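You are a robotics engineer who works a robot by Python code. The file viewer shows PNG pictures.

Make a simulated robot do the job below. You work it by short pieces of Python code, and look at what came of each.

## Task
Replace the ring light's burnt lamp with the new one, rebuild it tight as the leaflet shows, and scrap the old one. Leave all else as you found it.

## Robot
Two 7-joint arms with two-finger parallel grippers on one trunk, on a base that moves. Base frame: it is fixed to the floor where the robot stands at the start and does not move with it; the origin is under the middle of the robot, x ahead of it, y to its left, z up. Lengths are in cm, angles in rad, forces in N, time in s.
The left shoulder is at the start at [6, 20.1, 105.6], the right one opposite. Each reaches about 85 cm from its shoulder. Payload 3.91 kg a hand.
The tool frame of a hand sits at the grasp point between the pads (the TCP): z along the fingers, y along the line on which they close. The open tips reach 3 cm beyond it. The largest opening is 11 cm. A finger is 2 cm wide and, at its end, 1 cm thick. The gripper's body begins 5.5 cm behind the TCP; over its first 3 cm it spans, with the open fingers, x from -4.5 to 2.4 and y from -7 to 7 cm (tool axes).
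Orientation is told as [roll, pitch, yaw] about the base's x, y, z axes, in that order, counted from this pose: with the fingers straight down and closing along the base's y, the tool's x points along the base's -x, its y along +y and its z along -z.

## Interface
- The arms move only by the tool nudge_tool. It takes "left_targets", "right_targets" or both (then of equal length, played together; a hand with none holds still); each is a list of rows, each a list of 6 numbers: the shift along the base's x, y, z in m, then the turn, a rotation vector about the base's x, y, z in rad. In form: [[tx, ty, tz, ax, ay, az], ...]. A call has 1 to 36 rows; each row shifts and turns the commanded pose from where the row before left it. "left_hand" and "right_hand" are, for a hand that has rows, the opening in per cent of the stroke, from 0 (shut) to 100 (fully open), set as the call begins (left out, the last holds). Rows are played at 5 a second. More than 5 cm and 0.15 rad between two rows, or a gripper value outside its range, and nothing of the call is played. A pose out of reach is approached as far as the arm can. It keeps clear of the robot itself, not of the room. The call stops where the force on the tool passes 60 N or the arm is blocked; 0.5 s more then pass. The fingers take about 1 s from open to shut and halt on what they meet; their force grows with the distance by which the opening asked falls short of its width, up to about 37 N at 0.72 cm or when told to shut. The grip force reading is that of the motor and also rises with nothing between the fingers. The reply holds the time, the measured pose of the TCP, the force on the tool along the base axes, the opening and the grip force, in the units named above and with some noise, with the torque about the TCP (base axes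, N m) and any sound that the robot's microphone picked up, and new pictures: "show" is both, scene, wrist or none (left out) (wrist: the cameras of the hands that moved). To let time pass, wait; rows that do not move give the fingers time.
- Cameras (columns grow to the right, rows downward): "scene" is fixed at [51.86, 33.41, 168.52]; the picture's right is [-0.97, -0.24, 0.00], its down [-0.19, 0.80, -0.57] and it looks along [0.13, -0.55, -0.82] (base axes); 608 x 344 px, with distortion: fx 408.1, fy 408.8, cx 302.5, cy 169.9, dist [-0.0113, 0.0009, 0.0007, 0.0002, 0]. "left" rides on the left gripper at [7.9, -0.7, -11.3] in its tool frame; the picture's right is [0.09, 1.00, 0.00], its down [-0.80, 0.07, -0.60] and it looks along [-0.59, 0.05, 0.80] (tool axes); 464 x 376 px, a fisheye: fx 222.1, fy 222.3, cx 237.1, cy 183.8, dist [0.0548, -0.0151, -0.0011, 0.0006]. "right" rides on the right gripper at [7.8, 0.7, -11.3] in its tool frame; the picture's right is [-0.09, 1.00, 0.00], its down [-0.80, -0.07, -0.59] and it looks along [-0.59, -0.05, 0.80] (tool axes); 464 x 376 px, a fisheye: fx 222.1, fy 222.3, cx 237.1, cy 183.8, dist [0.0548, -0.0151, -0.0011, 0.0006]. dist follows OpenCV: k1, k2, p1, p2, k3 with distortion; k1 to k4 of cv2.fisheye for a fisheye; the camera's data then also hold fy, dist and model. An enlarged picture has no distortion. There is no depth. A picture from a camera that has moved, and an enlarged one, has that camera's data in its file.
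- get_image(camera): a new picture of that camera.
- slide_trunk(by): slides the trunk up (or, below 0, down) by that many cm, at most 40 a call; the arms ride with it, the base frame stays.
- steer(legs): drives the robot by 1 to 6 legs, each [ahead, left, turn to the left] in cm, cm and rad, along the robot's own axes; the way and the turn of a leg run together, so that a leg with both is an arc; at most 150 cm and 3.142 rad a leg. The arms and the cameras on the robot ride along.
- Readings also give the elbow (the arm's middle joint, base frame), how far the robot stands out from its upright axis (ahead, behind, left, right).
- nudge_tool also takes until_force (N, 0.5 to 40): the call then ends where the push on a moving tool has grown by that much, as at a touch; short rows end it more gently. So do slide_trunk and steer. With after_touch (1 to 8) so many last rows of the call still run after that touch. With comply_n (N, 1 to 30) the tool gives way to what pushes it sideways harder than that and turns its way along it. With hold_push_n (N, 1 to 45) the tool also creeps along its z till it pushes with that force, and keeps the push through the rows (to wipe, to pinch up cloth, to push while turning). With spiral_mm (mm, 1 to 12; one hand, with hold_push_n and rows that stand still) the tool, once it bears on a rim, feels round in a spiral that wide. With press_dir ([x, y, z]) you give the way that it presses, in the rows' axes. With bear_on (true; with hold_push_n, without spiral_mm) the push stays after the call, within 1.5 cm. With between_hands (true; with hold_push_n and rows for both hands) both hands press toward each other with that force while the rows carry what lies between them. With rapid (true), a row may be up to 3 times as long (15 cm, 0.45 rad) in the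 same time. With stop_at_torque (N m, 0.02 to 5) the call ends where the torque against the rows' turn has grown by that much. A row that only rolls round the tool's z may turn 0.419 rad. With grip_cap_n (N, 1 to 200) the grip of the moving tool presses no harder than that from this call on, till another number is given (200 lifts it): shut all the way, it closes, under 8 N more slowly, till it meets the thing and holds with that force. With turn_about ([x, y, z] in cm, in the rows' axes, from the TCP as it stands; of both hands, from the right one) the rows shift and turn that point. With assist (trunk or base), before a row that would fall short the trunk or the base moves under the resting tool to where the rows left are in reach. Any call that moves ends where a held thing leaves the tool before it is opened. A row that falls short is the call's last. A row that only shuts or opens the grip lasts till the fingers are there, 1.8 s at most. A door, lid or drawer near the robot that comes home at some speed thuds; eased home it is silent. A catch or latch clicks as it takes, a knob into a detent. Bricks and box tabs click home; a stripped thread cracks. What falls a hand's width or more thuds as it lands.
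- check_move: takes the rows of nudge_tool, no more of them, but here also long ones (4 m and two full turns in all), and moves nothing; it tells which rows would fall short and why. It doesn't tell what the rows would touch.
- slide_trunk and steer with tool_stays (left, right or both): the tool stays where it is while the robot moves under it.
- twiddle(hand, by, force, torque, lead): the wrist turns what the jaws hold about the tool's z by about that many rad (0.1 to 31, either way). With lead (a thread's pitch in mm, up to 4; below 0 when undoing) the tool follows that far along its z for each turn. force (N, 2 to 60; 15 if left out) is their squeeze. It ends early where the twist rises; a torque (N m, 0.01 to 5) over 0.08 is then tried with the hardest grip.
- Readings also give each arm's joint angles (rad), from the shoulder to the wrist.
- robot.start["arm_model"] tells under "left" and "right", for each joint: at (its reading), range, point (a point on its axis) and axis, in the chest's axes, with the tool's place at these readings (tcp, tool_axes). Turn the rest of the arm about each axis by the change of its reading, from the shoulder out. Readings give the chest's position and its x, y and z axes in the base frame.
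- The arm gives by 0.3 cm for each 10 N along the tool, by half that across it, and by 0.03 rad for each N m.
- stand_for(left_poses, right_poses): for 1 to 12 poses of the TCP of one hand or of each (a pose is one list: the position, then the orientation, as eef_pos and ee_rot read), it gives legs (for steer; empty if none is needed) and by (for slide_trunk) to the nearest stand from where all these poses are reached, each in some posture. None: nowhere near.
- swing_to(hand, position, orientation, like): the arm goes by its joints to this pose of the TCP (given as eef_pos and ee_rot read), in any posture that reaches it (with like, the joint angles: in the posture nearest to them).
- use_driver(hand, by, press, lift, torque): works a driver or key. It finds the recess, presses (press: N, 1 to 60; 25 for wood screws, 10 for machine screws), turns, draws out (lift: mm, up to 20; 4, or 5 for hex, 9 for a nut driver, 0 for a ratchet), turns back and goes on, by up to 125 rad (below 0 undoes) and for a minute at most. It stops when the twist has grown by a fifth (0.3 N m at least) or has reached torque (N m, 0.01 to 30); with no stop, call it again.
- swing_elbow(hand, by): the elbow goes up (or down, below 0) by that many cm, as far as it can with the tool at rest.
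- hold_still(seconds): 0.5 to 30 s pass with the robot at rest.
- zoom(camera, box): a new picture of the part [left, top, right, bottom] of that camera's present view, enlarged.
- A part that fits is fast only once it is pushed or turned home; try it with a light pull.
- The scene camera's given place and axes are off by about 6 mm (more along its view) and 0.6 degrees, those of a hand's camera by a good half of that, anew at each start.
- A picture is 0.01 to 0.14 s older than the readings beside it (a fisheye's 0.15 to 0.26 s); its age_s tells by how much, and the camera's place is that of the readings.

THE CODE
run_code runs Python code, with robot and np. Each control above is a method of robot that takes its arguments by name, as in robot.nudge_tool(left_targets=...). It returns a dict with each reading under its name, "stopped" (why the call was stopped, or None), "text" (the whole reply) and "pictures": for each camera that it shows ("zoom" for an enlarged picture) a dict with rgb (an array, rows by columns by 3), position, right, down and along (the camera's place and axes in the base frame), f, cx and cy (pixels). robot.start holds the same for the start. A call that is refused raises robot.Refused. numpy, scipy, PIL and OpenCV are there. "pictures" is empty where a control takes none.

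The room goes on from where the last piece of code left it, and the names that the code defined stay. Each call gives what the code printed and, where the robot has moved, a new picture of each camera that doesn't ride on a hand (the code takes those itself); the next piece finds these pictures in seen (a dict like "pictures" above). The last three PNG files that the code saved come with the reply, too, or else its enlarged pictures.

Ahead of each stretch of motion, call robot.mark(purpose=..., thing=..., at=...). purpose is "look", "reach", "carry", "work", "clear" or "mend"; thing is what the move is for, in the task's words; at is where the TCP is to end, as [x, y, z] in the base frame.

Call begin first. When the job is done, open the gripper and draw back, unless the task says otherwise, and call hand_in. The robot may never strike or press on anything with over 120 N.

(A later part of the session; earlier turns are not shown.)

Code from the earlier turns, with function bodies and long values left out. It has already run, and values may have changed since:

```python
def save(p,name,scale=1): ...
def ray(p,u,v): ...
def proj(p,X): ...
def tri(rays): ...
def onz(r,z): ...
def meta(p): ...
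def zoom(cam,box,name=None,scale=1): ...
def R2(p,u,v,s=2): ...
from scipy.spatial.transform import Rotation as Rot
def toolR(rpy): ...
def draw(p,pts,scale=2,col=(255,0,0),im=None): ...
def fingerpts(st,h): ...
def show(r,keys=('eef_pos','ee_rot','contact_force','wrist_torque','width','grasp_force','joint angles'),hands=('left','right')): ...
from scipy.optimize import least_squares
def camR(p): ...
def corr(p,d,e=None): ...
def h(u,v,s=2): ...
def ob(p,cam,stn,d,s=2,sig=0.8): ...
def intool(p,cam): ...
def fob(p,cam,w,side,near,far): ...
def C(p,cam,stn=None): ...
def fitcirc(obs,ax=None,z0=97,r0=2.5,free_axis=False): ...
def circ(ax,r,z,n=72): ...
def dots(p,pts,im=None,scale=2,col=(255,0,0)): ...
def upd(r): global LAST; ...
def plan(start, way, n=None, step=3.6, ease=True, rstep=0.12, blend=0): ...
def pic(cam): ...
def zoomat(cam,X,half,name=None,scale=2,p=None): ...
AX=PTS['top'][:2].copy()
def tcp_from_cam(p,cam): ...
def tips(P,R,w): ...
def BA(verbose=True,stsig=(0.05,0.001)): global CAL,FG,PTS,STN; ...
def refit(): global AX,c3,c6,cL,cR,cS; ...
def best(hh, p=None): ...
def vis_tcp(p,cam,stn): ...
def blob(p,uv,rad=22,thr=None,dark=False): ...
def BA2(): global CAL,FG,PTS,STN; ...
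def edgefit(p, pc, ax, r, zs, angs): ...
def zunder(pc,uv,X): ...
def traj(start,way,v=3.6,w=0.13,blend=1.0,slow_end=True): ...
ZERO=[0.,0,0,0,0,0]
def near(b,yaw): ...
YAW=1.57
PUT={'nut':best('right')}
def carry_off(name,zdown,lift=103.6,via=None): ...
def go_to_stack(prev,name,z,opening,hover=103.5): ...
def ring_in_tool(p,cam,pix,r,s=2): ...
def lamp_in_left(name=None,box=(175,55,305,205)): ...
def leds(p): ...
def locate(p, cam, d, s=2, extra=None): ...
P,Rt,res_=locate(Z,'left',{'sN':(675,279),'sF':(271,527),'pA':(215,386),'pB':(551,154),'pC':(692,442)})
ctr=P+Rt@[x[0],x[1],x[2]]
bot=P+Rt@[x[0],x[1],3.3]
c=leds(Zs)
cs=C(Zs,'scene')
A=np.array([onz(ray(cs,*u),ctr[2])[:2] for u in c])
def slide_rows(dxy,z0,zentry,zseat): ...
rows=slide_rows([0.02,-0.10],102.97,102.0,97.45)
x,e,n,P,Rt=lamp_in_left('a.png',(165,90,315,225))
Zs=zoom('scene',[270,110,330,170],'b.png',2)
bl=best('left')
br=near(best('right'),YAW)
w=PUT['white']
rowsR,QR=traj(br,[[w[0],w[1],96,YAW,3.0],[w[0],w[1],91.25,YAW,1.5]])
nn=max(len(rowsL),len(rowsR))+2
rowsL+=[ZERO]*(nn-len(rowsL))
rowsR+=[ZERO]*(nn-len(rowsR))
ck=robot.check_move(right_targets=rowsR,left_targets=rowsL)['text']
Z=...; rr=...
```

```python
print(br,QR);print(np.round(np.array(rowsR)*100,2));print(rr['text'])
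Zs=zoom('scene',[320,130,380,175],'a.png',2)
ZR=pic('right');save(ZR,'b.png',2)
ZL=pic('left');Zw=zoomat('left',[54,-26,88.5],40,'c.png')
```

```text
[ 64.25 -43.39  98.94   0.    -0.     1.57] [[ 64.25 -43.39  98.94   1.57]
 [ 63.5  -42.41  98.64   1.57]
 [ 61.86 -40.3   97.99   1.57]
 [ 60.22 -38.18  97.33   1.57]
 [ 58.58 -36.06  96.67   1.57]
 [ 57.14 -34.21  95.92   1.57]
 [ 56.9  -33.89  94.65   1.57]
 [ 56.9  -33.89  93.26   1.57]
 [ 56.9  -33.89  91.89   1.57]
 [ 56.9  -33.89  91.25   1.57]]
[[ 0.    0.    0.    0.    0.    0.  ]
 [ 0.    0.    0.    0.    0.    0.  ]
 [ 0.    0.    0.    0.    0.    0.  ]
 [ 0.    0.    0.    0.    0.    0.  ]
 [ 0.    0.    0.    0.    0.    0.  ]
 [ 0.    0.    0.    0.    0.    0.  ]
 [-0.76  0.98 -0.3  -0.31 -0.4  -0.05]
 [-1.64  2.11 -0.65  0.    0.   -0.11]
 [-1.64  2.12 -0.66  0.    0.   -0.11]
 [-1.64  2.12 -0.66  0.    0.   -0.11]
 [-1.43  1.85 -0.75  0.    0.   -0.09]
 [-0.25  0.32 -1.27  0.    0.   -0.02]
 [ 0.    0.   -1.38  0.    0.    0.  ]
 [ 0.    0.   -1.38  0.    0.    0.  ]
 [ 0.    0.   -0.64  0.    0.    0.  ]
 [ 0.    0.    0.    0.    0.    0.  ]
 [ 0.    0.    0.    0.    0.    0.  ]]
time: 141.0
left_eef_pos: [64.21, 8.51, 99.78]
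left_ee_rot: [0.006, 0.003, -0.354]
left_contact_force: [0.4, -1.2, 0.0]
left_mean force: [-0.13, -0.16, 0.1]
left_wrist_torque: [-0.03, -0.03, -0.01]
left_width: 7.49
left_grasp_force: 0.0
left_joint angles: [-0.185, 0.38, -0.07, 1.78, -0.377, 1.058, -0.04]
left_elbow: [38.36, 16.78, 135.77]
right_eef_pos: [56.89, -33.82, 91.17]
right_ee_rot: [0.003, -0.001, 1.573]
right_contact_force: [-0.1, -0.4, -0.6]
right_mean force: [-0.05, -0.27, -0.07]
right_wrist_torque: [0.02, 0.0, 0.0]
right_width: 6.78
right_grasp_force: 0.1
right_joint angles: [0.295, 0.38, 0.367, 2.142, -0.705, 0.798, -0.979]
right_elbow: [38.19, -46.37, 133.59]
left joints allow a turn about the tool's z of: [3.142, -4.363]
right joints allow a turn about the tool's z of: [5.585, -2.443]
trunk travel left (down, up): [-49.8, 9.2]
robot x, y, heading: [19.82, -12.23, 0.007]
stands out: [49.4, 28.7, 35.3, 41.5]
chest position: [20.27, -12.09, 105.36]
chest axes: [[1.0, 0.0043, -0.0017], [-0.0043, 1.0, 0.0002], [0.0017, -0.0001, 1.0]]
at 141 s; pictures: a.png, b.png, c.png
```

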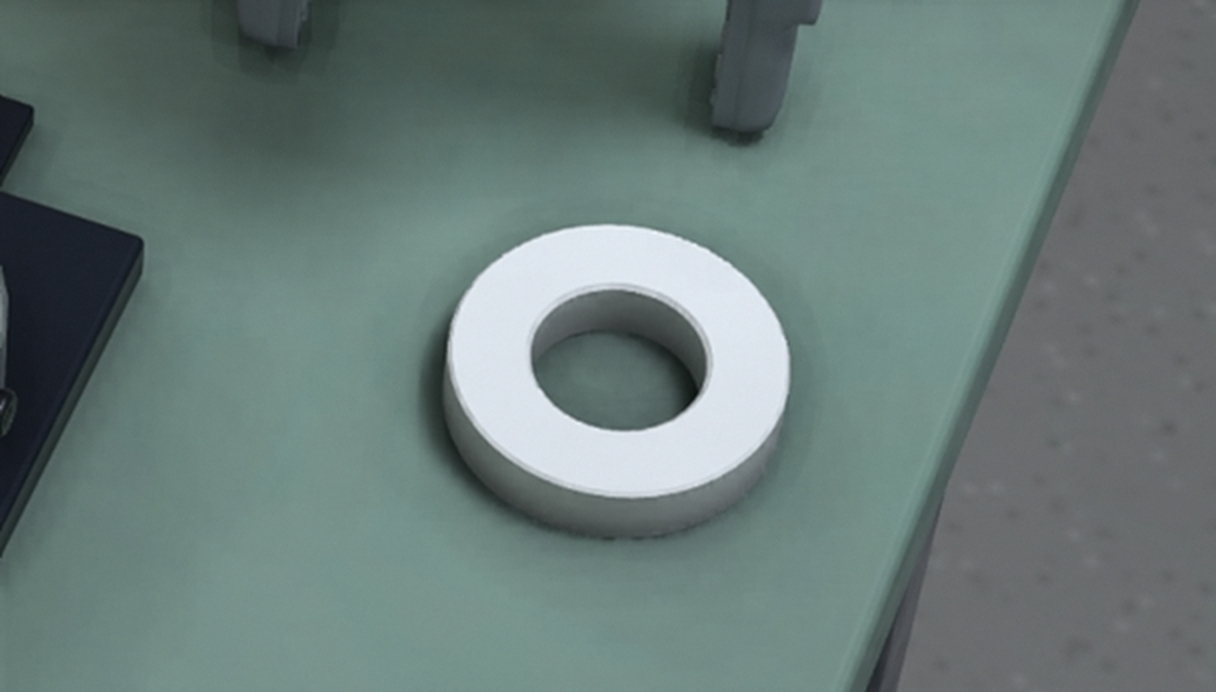

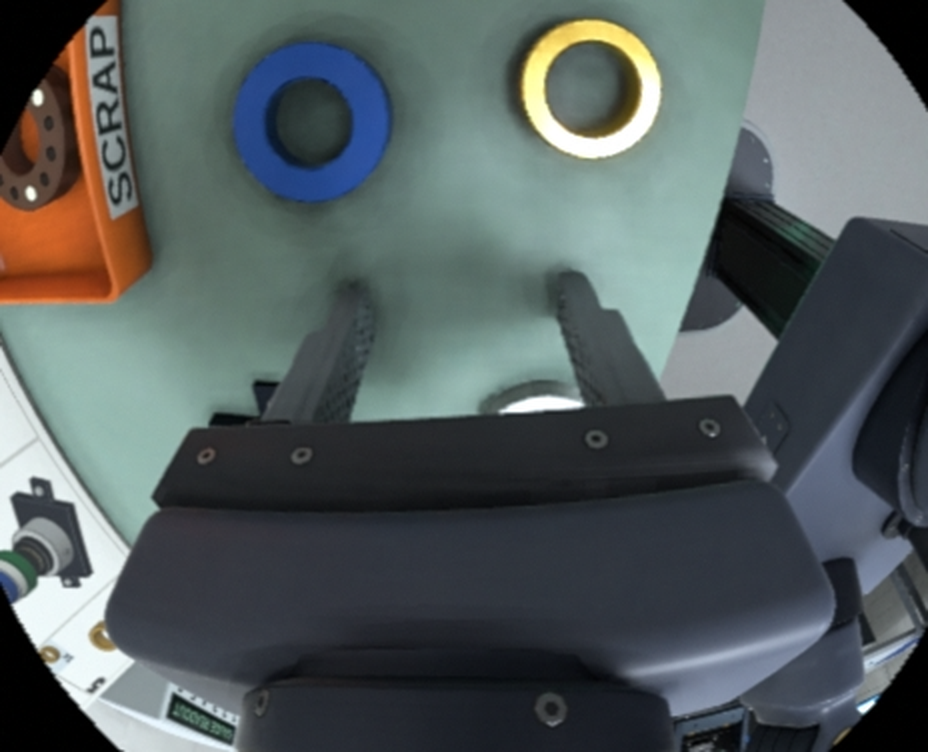

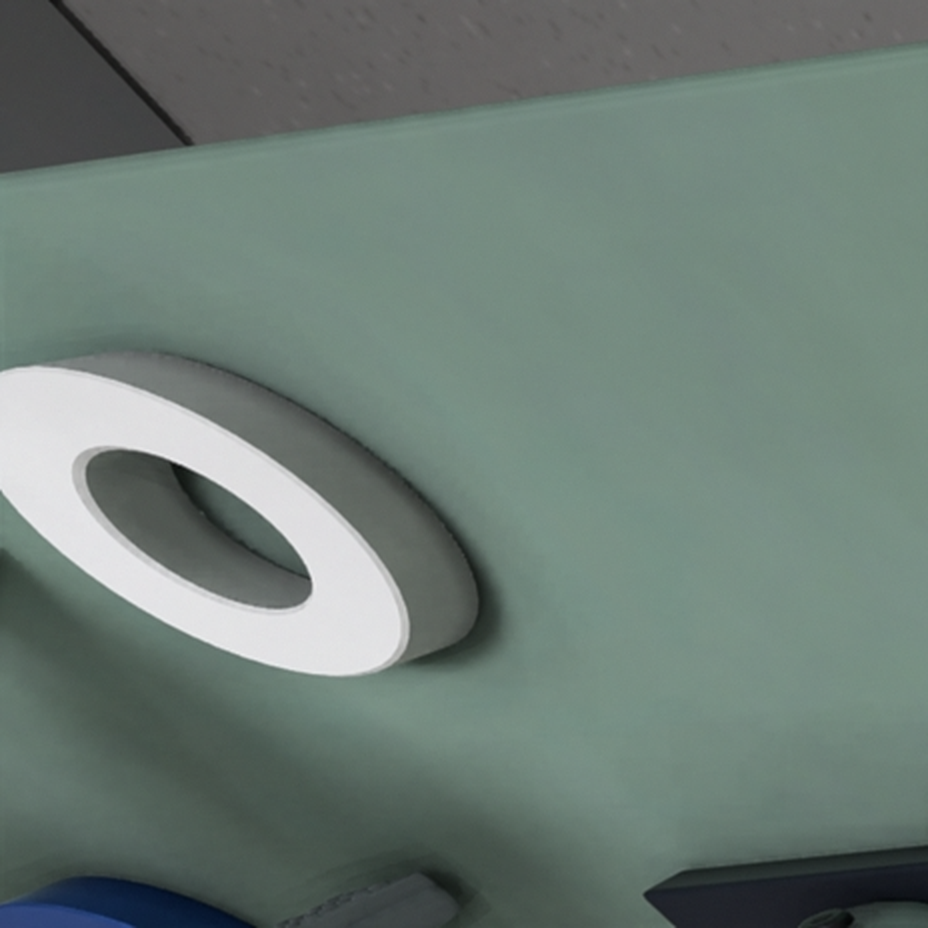

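```python
def circ_world(pc,pix,z,s=2):
    A=np.array([onz(R2(pc,*u,s=s),z)[:2] for u in pix]);so=least_squares(lambda q:np.linalg.norm(A-q[:2],axis=1)-q[2],[*A.mean(0),2.5]);return so.x,round(float(np.abs(so.fun).max()),3)
for z in (89.15,89.3):
    print(z,circ_world(C(Zs,'scene'),[(448,355),(790,370),(610,225),(628,496)],z),circ_world(C(Zw,'left'),[(30,366),(409,625),(340,675),(250,440),(120,590)],z))
Zb=zoom('right',[105,5,345,115],'a.png',2)
print('blue',circ_world(C(ZR,'right'),[(233,122),(391,122),(313,41),(313,202)],89.1),'nut',circ_world(C(ZR,'right'),[(521,88),(662,88),(592,19),(592,159)],89.1),PUT)
```

```text
89.15 (array([ 53.94, -27.08,   2.69]), 0.003) (array([ 53.85, -27.14,   2.69]), 0.025)
89.3 (array([ 53.93, -26.97,   2.68]), 0.003) (array([ 53.86, -26.89,   2.67]), 0.024)
blue (array([ 60.88, -40.95,   2.48]), 0.018) nut (array([ 52.53, -41.13,   2.09]), 0.012) {'nut': array([ 52.45, -41.02,  91.19,   0.01,  -0.  ,   1.57]), 'blue': array([ 60.93, -41.08,  91.16,  -0.  ,   0.  ,   1.57]), 'white': array([ 56.9 , -33.89,  91.2 ,   0.  ,  -0.  ,   1.57])}
at 141 s; pictures: a.png
```

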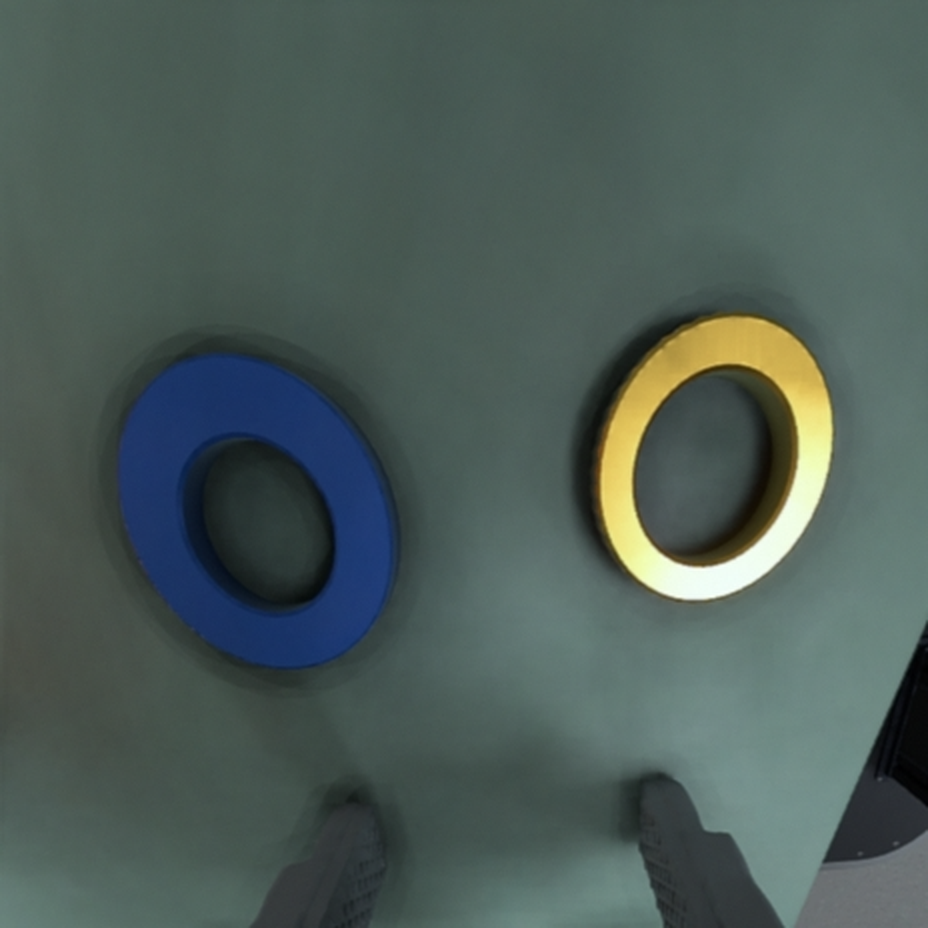

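```python
W=[53.9,-27.05]
b=near(best('right'),YAW)
rows,Q=traj(b,[[b[0],b[1],94.2,YAW,1.6],[W[0],W[1],94.4,YAW,2.2],[W[0],W[1],93.4,YAW,1.0]])
robot.mark(purpose='mend',thing='white ring',at=[W[0],W[1],91.25])
rr=upd(robot.nudge_tool(right_targets=rows+[ZERO],right_hand=65));show(rr,hands=('right',))
Z=zoom('right',[170,75,302,207],'a.png',2)
```

```text
t 143.2 stopped: None
right {'eef_pos': [53.68, -27.15, 93.74], 'ee_rot': [-0.004, -0.002, 1.564], 'contact_force': [0.1, 1.0, -0.1], 'wrist_torque': [0.0, 0.02, -0.03], 'width': 7.18, 'grasp_force': 0.0, 'joint angles': [0.112, 0.346, 0.443, 2.215, -0.663, 0.843, -0.738]}
["right joints allow a turn about the tool's z of: [5.411, -2.793]"]
at 143 s; pictures: scene, a.png
```

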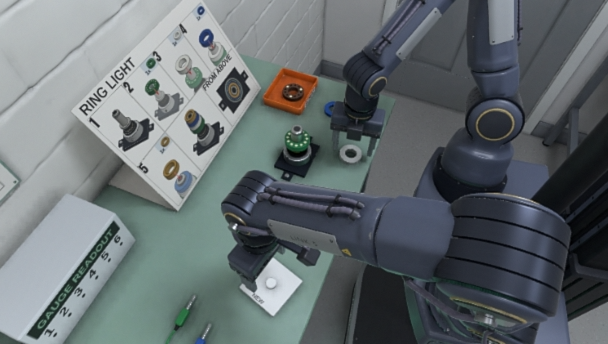

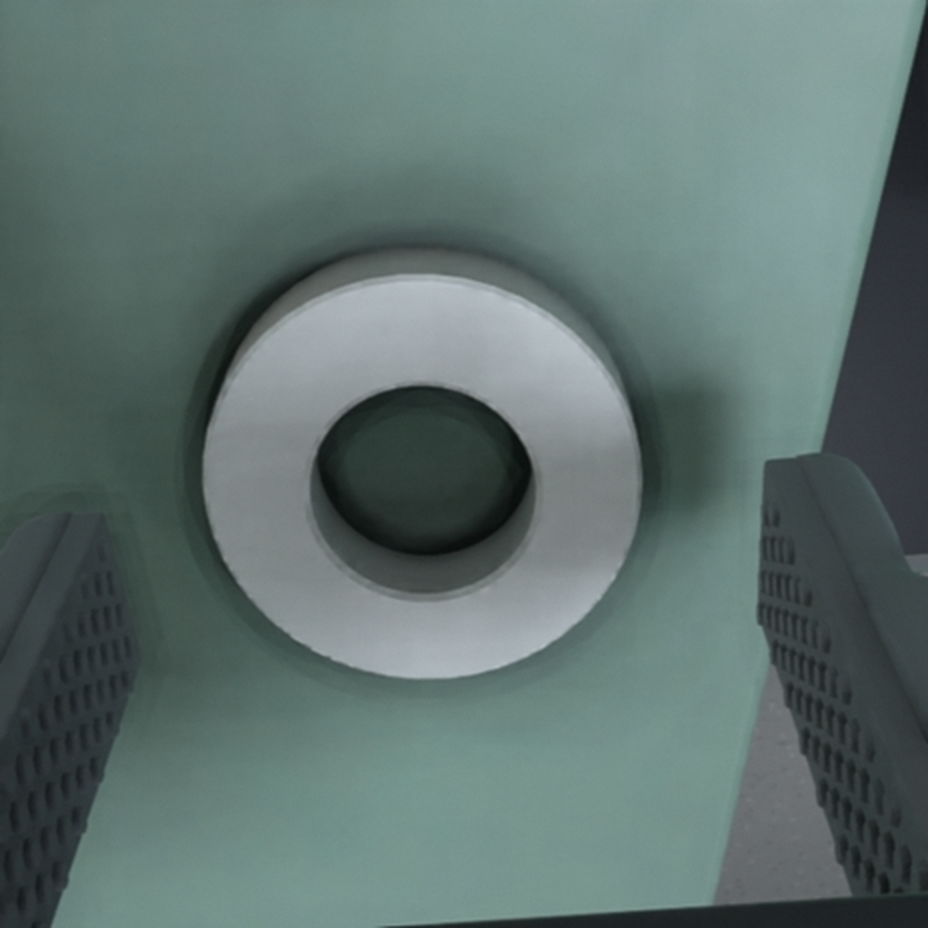

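```python
print(rr['trunk travel left (down, up)'],rr['chest position'])
x,e=ring_in_tool(Z,'right',[(203,475),(642,470),(420,274),(425,679)],2.69);print(x,e)
b=near(best('right'),YAW);print(b,b[:3]+toolR(b[3:])@x)
def down_to(x,ztop=2.0,n=4):
    b=near(best('right'),YAW);d=toolR(b[3:])@[x[0],x[1],x[2]-ztop]
    assert abs(d[0])<1.2 and abs(d[1])<1.2 and -4<d[2]<0, d
    rows=[[d[0]/200,d[1]/200,d[2]/100*f,0,0,0] if i<2 else [0,0,d[2]/100*f,0,0,0] for i,f in enumerate([.2,.2,.2,.2,.13,.07])]
    return upd(robot.nudge_tool(right_targets=[[float(v) for v in r_] for r_ in rows]+[ZERO],until_force=4))
robot.mark(purpose='reach',thing='white ring',at=[W[0],W[1],91.25])
rr=down_to(x,2.05);show(rr,hands=('right',))
Z=zoom('right',[170,88,302,220],'a.png',2)
```

```text
[-49.8, 9.2] [20.26, -12.08, 105.36]
[ 0.11 -0.2   4.61] 0.004
[ 53.76 -27.14  93.61  -0.    -0.     1.56] [ 53.98 -27.24  89.  ]
t 144.8 stopped: None
right {'eef_pos': [54.03, -27.22, 91.04], 'ee_rot': [-0.004, -0.002, 1.564], 'contact_force': [0.8, -0.4, 0.1], 'wrist_torque': [-0.01, 0.03, 0.01], 'width': 7.17, 'grasp_force': 0.0, 'joint angles': [0.101, 0.421, 0.393, 2.231, -0.75, 0.768, -0.677]}
["right joints allow a turn about the tool's z of: [5.411, -2.618]"]
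at 145 s; pictures: scene, a.png
```

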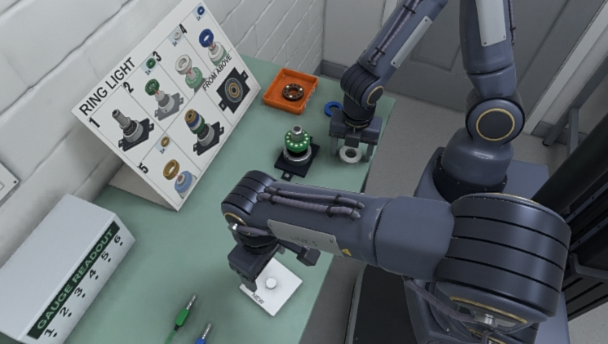

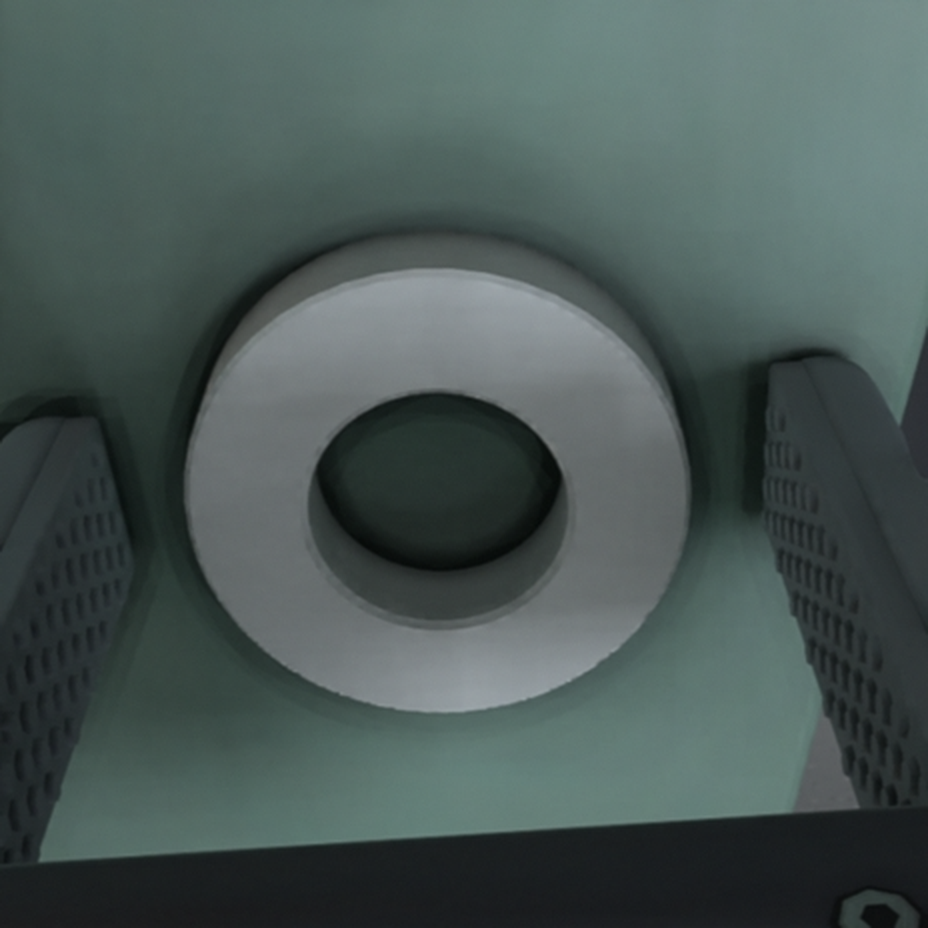

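```python
x,e=ring_in_tool(Z,'right',[(185,492),(690,485),(437,268),(440,713)],2.69);print(x,e)
rr=upd(robot.nudge_tool(right_targets=[ZERO],right_hand=0));show(rr,hands=('right',))
def carry_on(name,x,zh=102.9):
    b=near(best('right'),YAW);off=toolR([0,0,YAW])@[x[0],0,0];t=[AX[0]-off[0],AX[1]-off[1]]
    d=np.array(t)-b[:2];L=np.linalg.norm(d);mid=np.array(t)-d/L*7.0
    rows,Q=traj(b,[[b[0],b[1],95,YAW,2.0],[mid[0],mid[1],103.6,YAW,3.2],[t[0],t[1],103.6,YAW,2.6],[t[0],t[1],zh,YAW,1.0]])
    robot.mark(purpose='carry',thing=name,at=[t[0],t[1],zh])
    rr=upd(robot.nudge_tool(right_targets=rows+[ZERO,ZERO]));show(rr,hands=('right',));return rr
if 5.1<rr['right_width']<5.45:
    rr=carry_on('white ring',x)
    Z=zoom('right',[150,45,325,215],'a.png',2)
    Zs=zoom('scene',[275,105,325,150],'b.png',2)
    Zl=zoom('left',[0,200,70,270],'c.png',2)
```

```text
[-0.01  0.01  2.02] 0.003
t 146.2 stopped: None
right {'eef_pos': [54.08, -27.17, 91.07], 'ee_rot': [0.002, -0.003, 1.563], 'contact_force': [-0.3, -0.2, 0.3], 'wrist_torque': [-0.02, -0.01, -0.01], 'width': 5.26, 'grasp_force': 21.3, 'joint angles': [0.101, 0.422, 0.394, 2.225, -0.745, 0.775, -0.682]}
["right joints allow a turn about the tool's z of: [5.411, -2.618]"]
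t 148.7 stopped: None
right {'eef_pos': [66.49, -23.52, 102.72], 'ee_rot': [0.0, 0.006, 1.572], 'contact_force': [0.8, 0.2, -0.6], 'wrist_torque': [-0.03, 0.0, 0.03], 'width': 5.26, 'grasp_force': 21.0, 'joint angles': [0.017, 0.531, 0.503, 1.627, -0.599, 1.269, -0.874]}
["right joints allow a turn about the tool's z of: [5.236, -2.443]"]
at 149 s; pictures: scene, a.png, b.png, c.png
```

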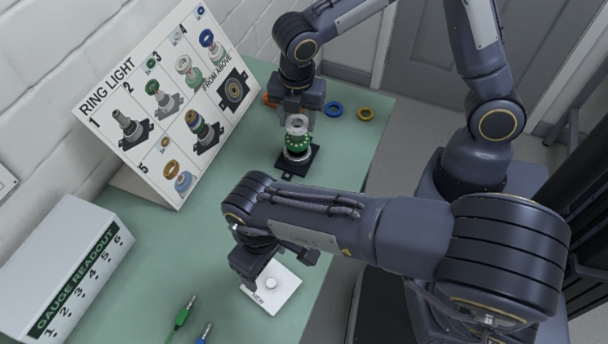

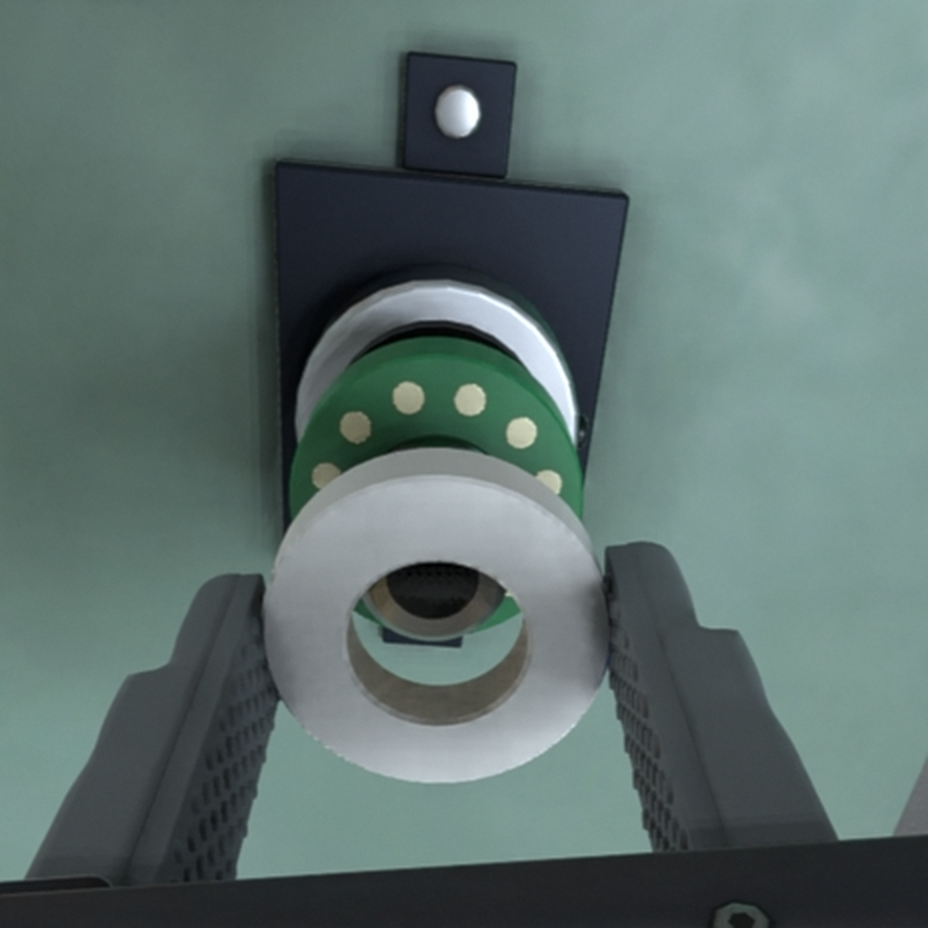

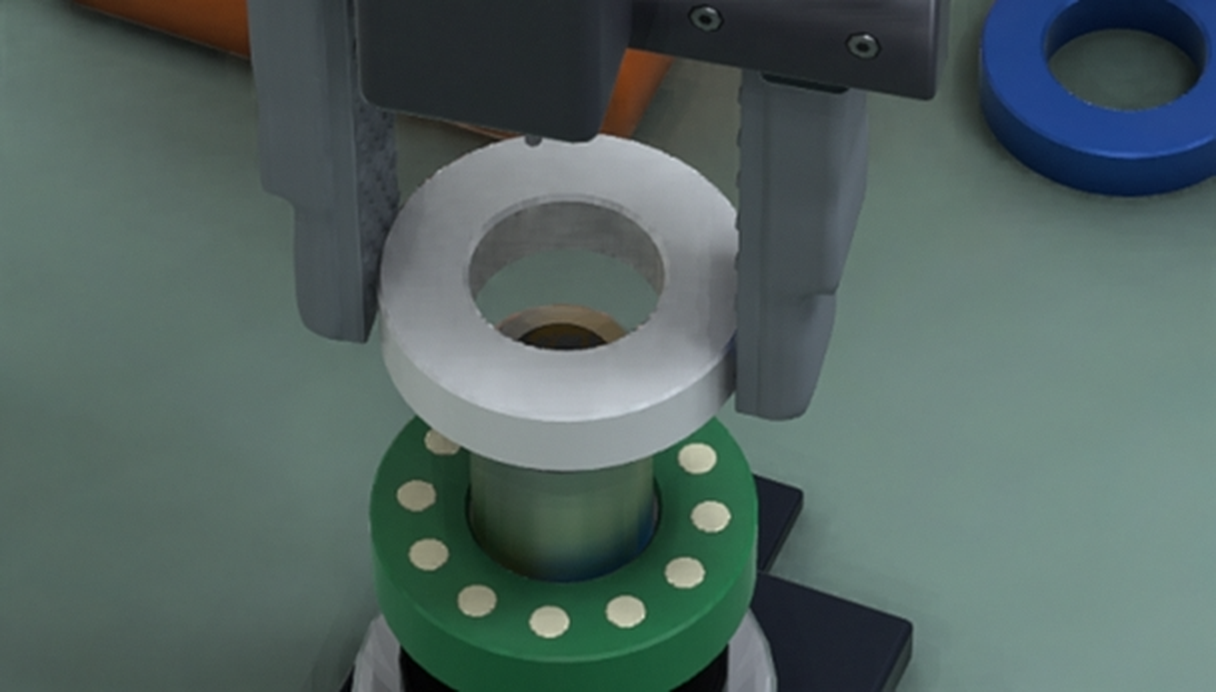

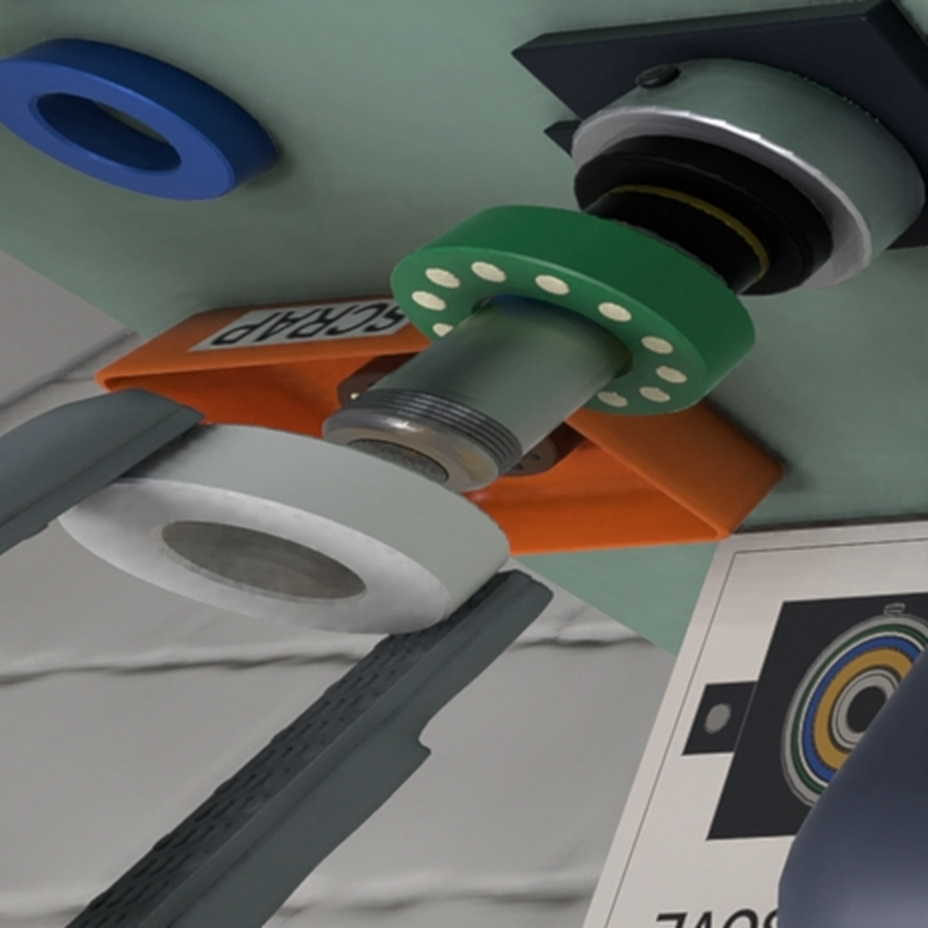

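```python
def located_cam(p,cam,d,s=2):
    def f(e):
        q=corr(p,CAL[cam],e)
        return np.concatenate([(proj(q,PTS[k])[0]-h(*uv,s))/0.7 for k,uv in d.items()]+[e/np.array([.12]*3+[.0015]*3)])
    so=least_squares(f,np.zeros(6),x_scale=[.1]*3+[.001]*3);return corr(p,CAL[cam],so.x),so.x,np.round(so.fun[:-6],1)
def circ3(rays,x0):
    so=least_squares(lambda x:[np.linalg.norm(onz(a,x[2])[:2]-x[:2])-x[3] for a in rays],x0);return so.x,round(float(np.abs(so.fun).max()),3)
PTS['pD']=PTS['pA']+PTS['pC']-PTS['pB']
q,e_,res_=located_cam(Z,'right',{'sF':(458,112),'pA':(629,196),'pD':(277,163)});print(e_,res_,tcp_from_cam(Z,'right')[0])
hp=[(264,625),(610,620),(436,476),(437,783)];sp=[(381,275),(567,421),(450,165),(680,160),(440,378),(690,383)]
print(circ3([R2(q,*u) for u in hp]+[R2(C(Zs,'scene'),*u) for u in sp],[*AX,100.8,2.7]))
print(circ3([R2(q,*u) for u in hp]+[R2(C(Zs,'scene'),*u) for u in [(465,272),(669,275),(567,194),(567,353)]][:0]+[R2(C(Zl,'left'),*u) for u in [(60,515),(380,633),(452,605),(270,505)]],[*AX,100.8,2.7]))
print('in tool',ring_in_tool(Z,'right',hp,2.69), AX)
# post's top as the scene camera sees it
print(circ_world(C(Zs,'scene'),[(465,272),(669,275),(567,194),(567,353)],100.85))
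```

```text
[-0.09 -0.01  0.05 -0.    0.   -0.  ] [ 1.   0.2 -0.1  0.  -0.7 -0.1] [ 66.48 -23.44 102.76]
(array([ 66.3 , -23.5 , 100.89,   2.67]), 0.089)
(array([ 66.35, -23.54, 100.95,   2.66]), 0.051)
in tool (array([-0.02,  0.  ,  2.01]), 0.013) [ 66.43 -23.63]
(array([ 66.28, -23.55,   1.47]), 0.025)
at 149 s; pictures: none, as the robot has not moved
```

```python
rows=slide_rows([0.07,-0.10],102.85,101.96,98.8);print(len(rows),np.sum(rows,0)*100)
robot.mark(purpose='carry',thing='white ring',at=[AX[0],AX[1],98.8])
rr=upd(robot.nudge_tool(right_targets=rows,until_force=7));show(rr,hands=('right',))
Z=zoom('right',[170,70,302,202],'a.png',2);print(tcp_from_cam(Z,'right')[0])
Zl=zoom('left',[0,190,70,260],'b.png',2)
```

```text
18 [ 0.07 -0.1  -4.59  0.    0.    0.  ]
t 152.8 stopped: stopped in row 18 (right hand): the force on the tool changed by as much as was asked; the commanded pose now lies on the row's line, as far along as the tool got
right {'eef_pos': [66.38, -23.62, 98.65], 'ee_rot': [0.002, 0.006, 1.574], 'contact_force': [-0.1, 0.3, 0.0], 'wrist_torque': [0.05, 0.0, 0.0], 'width': 5.26, 'grasp_force': 21.5, 'joint angles': [0.033, 0.583, 0.469, 1.684, -0.642, 1.161, -0.85]}
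["right joints allow a turn about the tool's z of: [5.236, -2.443]", "stopped in row 18 (right hand): the force on the tool changed by as much as was asked; the commanded pose now lies on the row's line, as far along as the tool got"]
[ 66.59 -23.79  98.77]
at 153 s; pictures: scene, a.png, b.png
```

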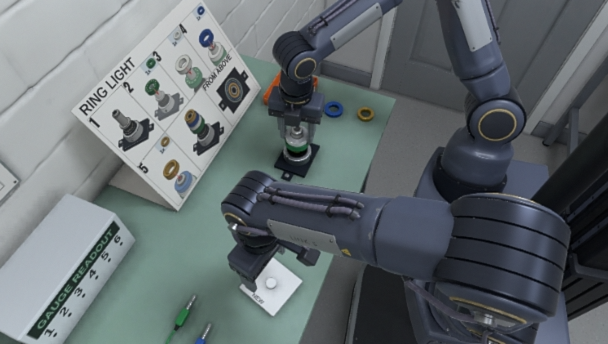

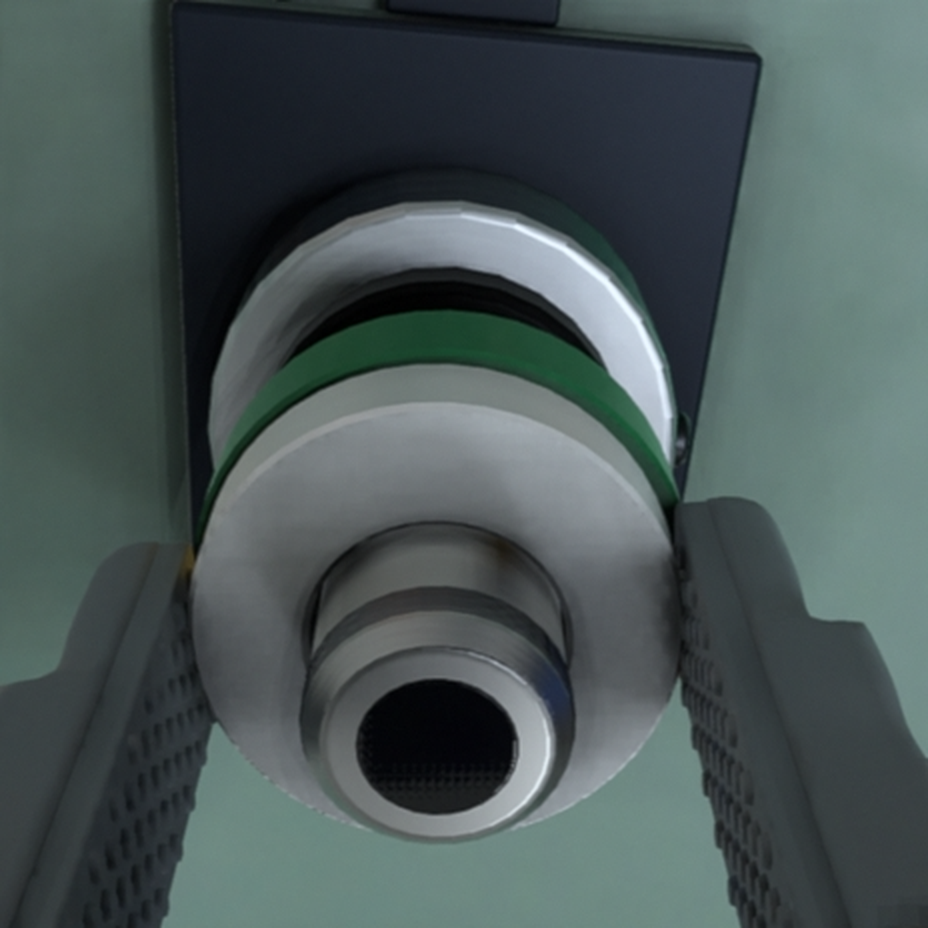

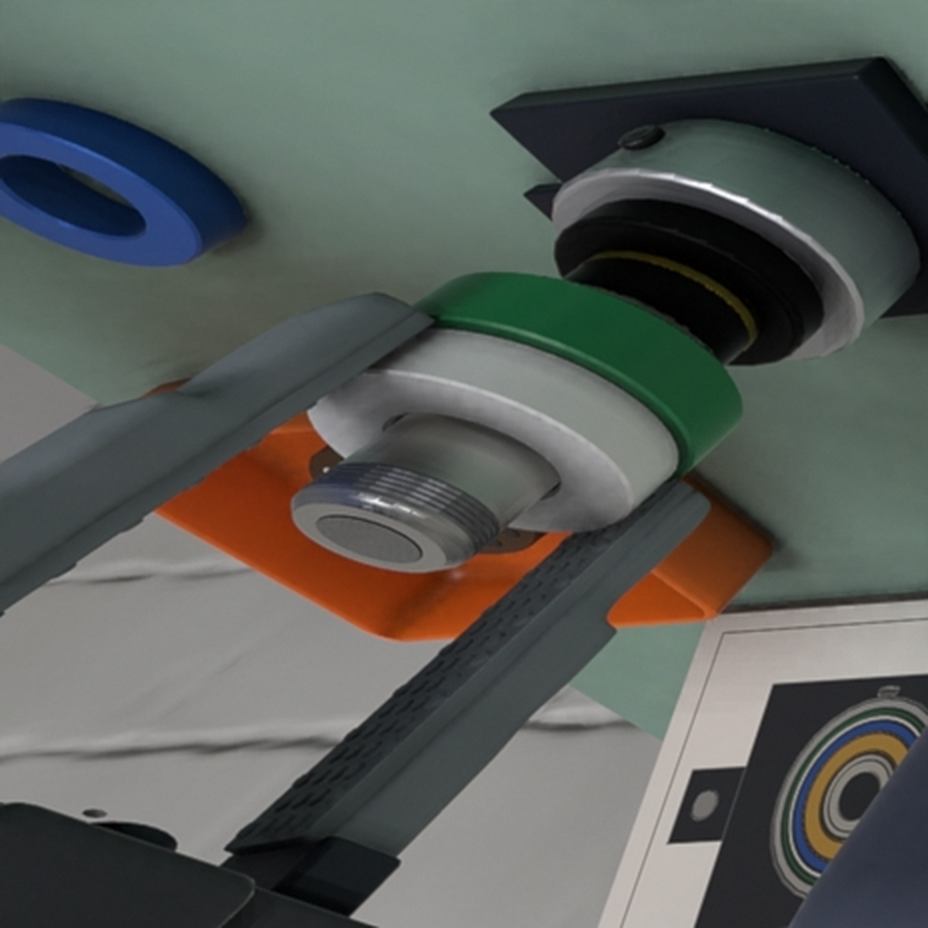

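```python
def go_fetch(prev,name,S,opening):
    robot.mark(purpose='clear',thing=prev,at=[AX[0],AX[1],103])
    rr=upd(robot.nudge_tool(right_targets=[ZERO],right_hand=opening))
    b=near(best('right'),YAW);d=np.array(S)-b[:2];L=np.linalg.norm(d);mid=b[:2]+d/L*6.5
    rows,Q=traj(b,[[b[0],b[1],103.2,YAW,2.0],[mid[0],mid[1],103.2,YAW,3.2],[S[0],S[1],96,YAW,3.2],[S[0],S[1],93.6,YAW,1.5]])
    robot.mark(purpose='reach',thing=name,at=[S[0],S[1],91.2])
    rr=upd(robot.nudge_tool(right_targets=rows+[ZERO]));show(rr,hands=('right',));return rr
rr=go_fetch('white ring','blue ring',[60.9,-41.0],62)
Z=zoom('right',[170,75,302,207],'a.png',2)
```

```text
t 156.4 stopped: None
right {'eef_pos': [60.75, -40.94, 93.61], 'ee_rot': [-0.004, -0.003, 1.571], 'contact_force': [0.4, -0.3, -1.0], 'wrist_torque': [-0.01, 0.0, 0.0], 'width': 6.75, 'grasp_force': 0.0, 'joint angles': [0.449, 0.358, 0.354, 1.95, -0.607, 0.904, -1.292]}
["right joints allow a turn about the tool's z of: [5.76, -2.094]"]
at 156 s; pictures: scene, a.png
```

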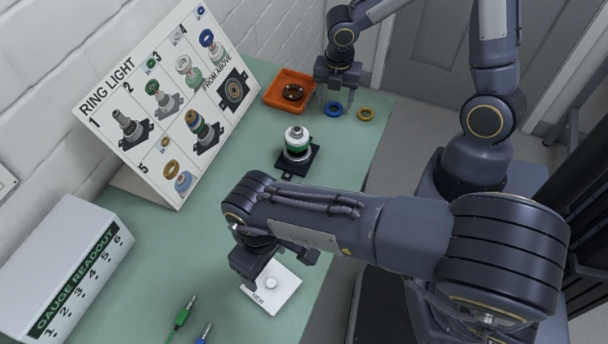

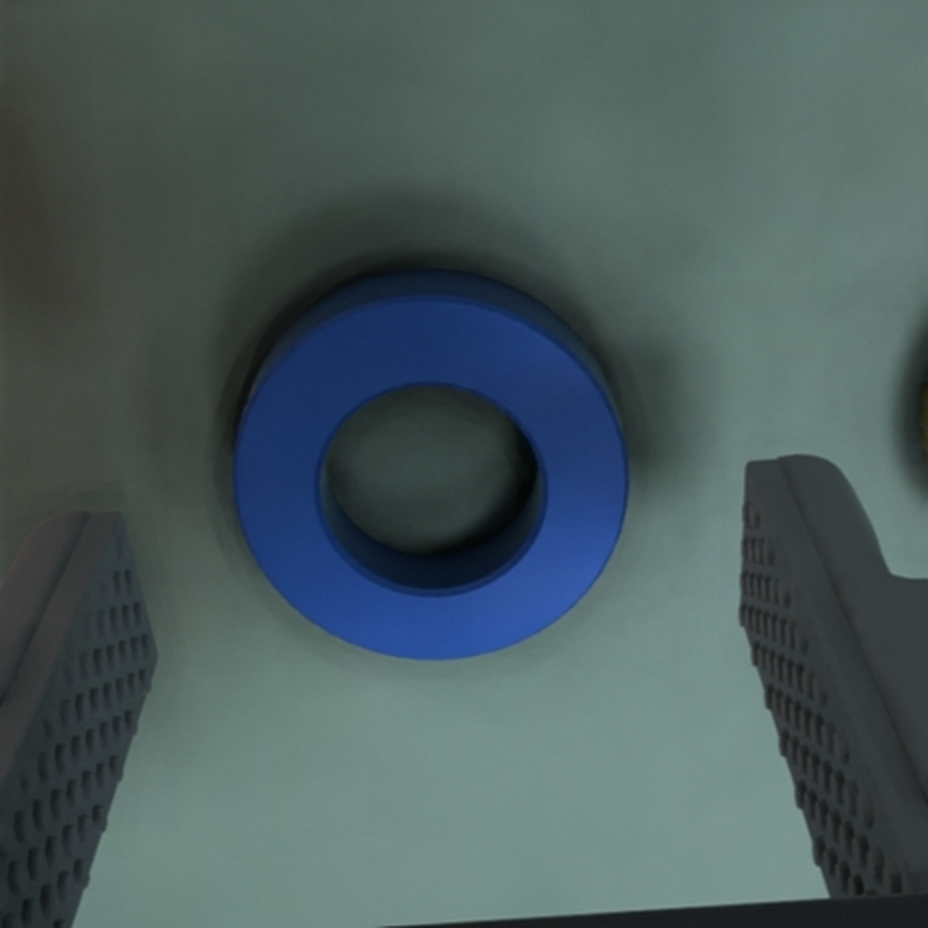

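```python
x,e=ring_in_tool(Z,'right',[(234,480),(629,472),(430,295),(433,659)],2.49);print(x,e)
rr=down_to(x,2.15);show(rr,hands=('right',))
Z0=zoom('right',[170,88,302,220])
assert rr['stopped'] is None
rr=upd(robot.nudge_tool(right_targets=[ZERO],right_hand=0));show(rr,hands=('right',))
if 4.7<rr['right_width']<5.05:
    rr=carry_on('blue ring',[0,0,0])
    Z=zoom('right',[150,45,325,215],'a.png',2)
    Zs=zoom('scene',[275,105,325,150],'b.png',2)
    Zl=zoom('left',[0,200,70,270],'c.png',2)
```

```text
[-0.08 -0.12  5.1 ] 0.006
t 158.5 stopped: stopped in row 7 (right hand): the force on the tool changed by as much as was asked; the commanded pose now lies on the row's line, as far along as the tool got
right {'eef_pos': [60.88, -40.88, 91.11], 'ee_rot': [-0.002, -0.002, 1.571], 'contact_force': [0.6, 0.3, 0.3], 'wrist_torque': [0.0, -0.01, -0.01], 'width': 6.75, 'grasp_force': 0.0, 'joint angles': [0.445, 0.417, 0.323, 1.967, -0.66, 0.834, -1.255]}
["right joints allow a turn about the tool's z of: [5.76, -1.92]", "stopped in row 7 (right hand): the force on the tool changed by as much as was asked; the commanded pose now lies on the row's line, as far along as the tool got"]
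Traceback (most recent call last):
  File "code52", line 5, in <module>
    assert rr['stopped'] is None
           ^^^^^^^^^^^^^^^^^^^^^
AssertionError
at 159 s; pictures: scene, 210_zoom.png
```

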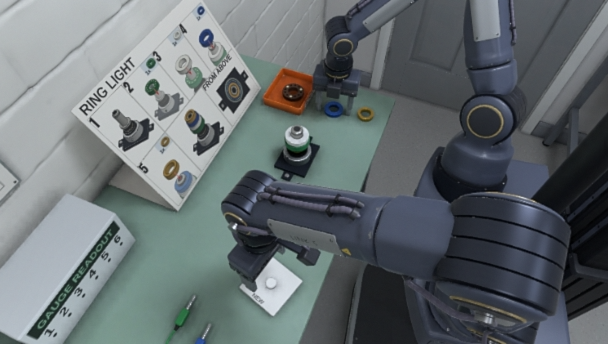

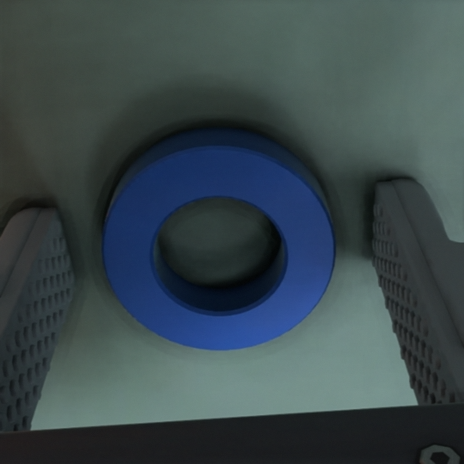

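```python
x,e=ring_in_tool(Z0,'right',[(103,249),(335,245),(218,146),(220,350)],2.49,s=1);print(x,e)
rr=upd(robot.nudge_tool(right_targets=[[0,0,0.0012,0,0,0]]+[ZERO]*5,right_hand=0));show(rr,hands=('right',))
if 4.7<rr['right_width']<5.05 and rr['right_grasp_force']>15:
    rr=carry_on('blue ring',[x[0],0,0])
    Z=zoom('right',[150,45,325,215],'a.png',2)
    Zs=zoom('scene',[275,105,325,150],'b.png',2)
    Zl=zoom('left',[0,200,70,270],'c.png',2)
```

```text
[-0.08  0.01  2.1 ] 0.003
t 160.1 stopped: None
right {'eef_pos': [60.94, -40.8, 91.11], 'ee_rot': [0.001, -0.006, 1.573], 'contact_force': [-0.2, 0.7, -0.4], 'wrist_torque': [0.01, -0.01, 0.0], 'width': 4.87, 'grasp_force': 21.2, 'joint angles': [0.445, 0.417, 0.325, 1.962, -0.653, 0.841, -1.258]}
["right joints allow a turn about the tool's z of: [5.76, -1.92]"]
t 162.8 stopped: None
right {'eef_pos': [66.46, -23.58, 103.1], 'ee_rot': [0.0, 0.003, 1.572], 'contact_force': [0.4, -0.7, -0.5], 'wrist_torque': [0.0, 0.01, 0.01], 'width': 4.87, 'grasp_force': 21.6, 'joint angles': [-0.007, 0.52, 0.466, 1.62, -0.574, 1.267, -0.897]}
["right joints allow a turn about the tool's z of: [5.236, -2.443]"]
at 163 s; pictures: scene, a.png, b.png, c.png
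```

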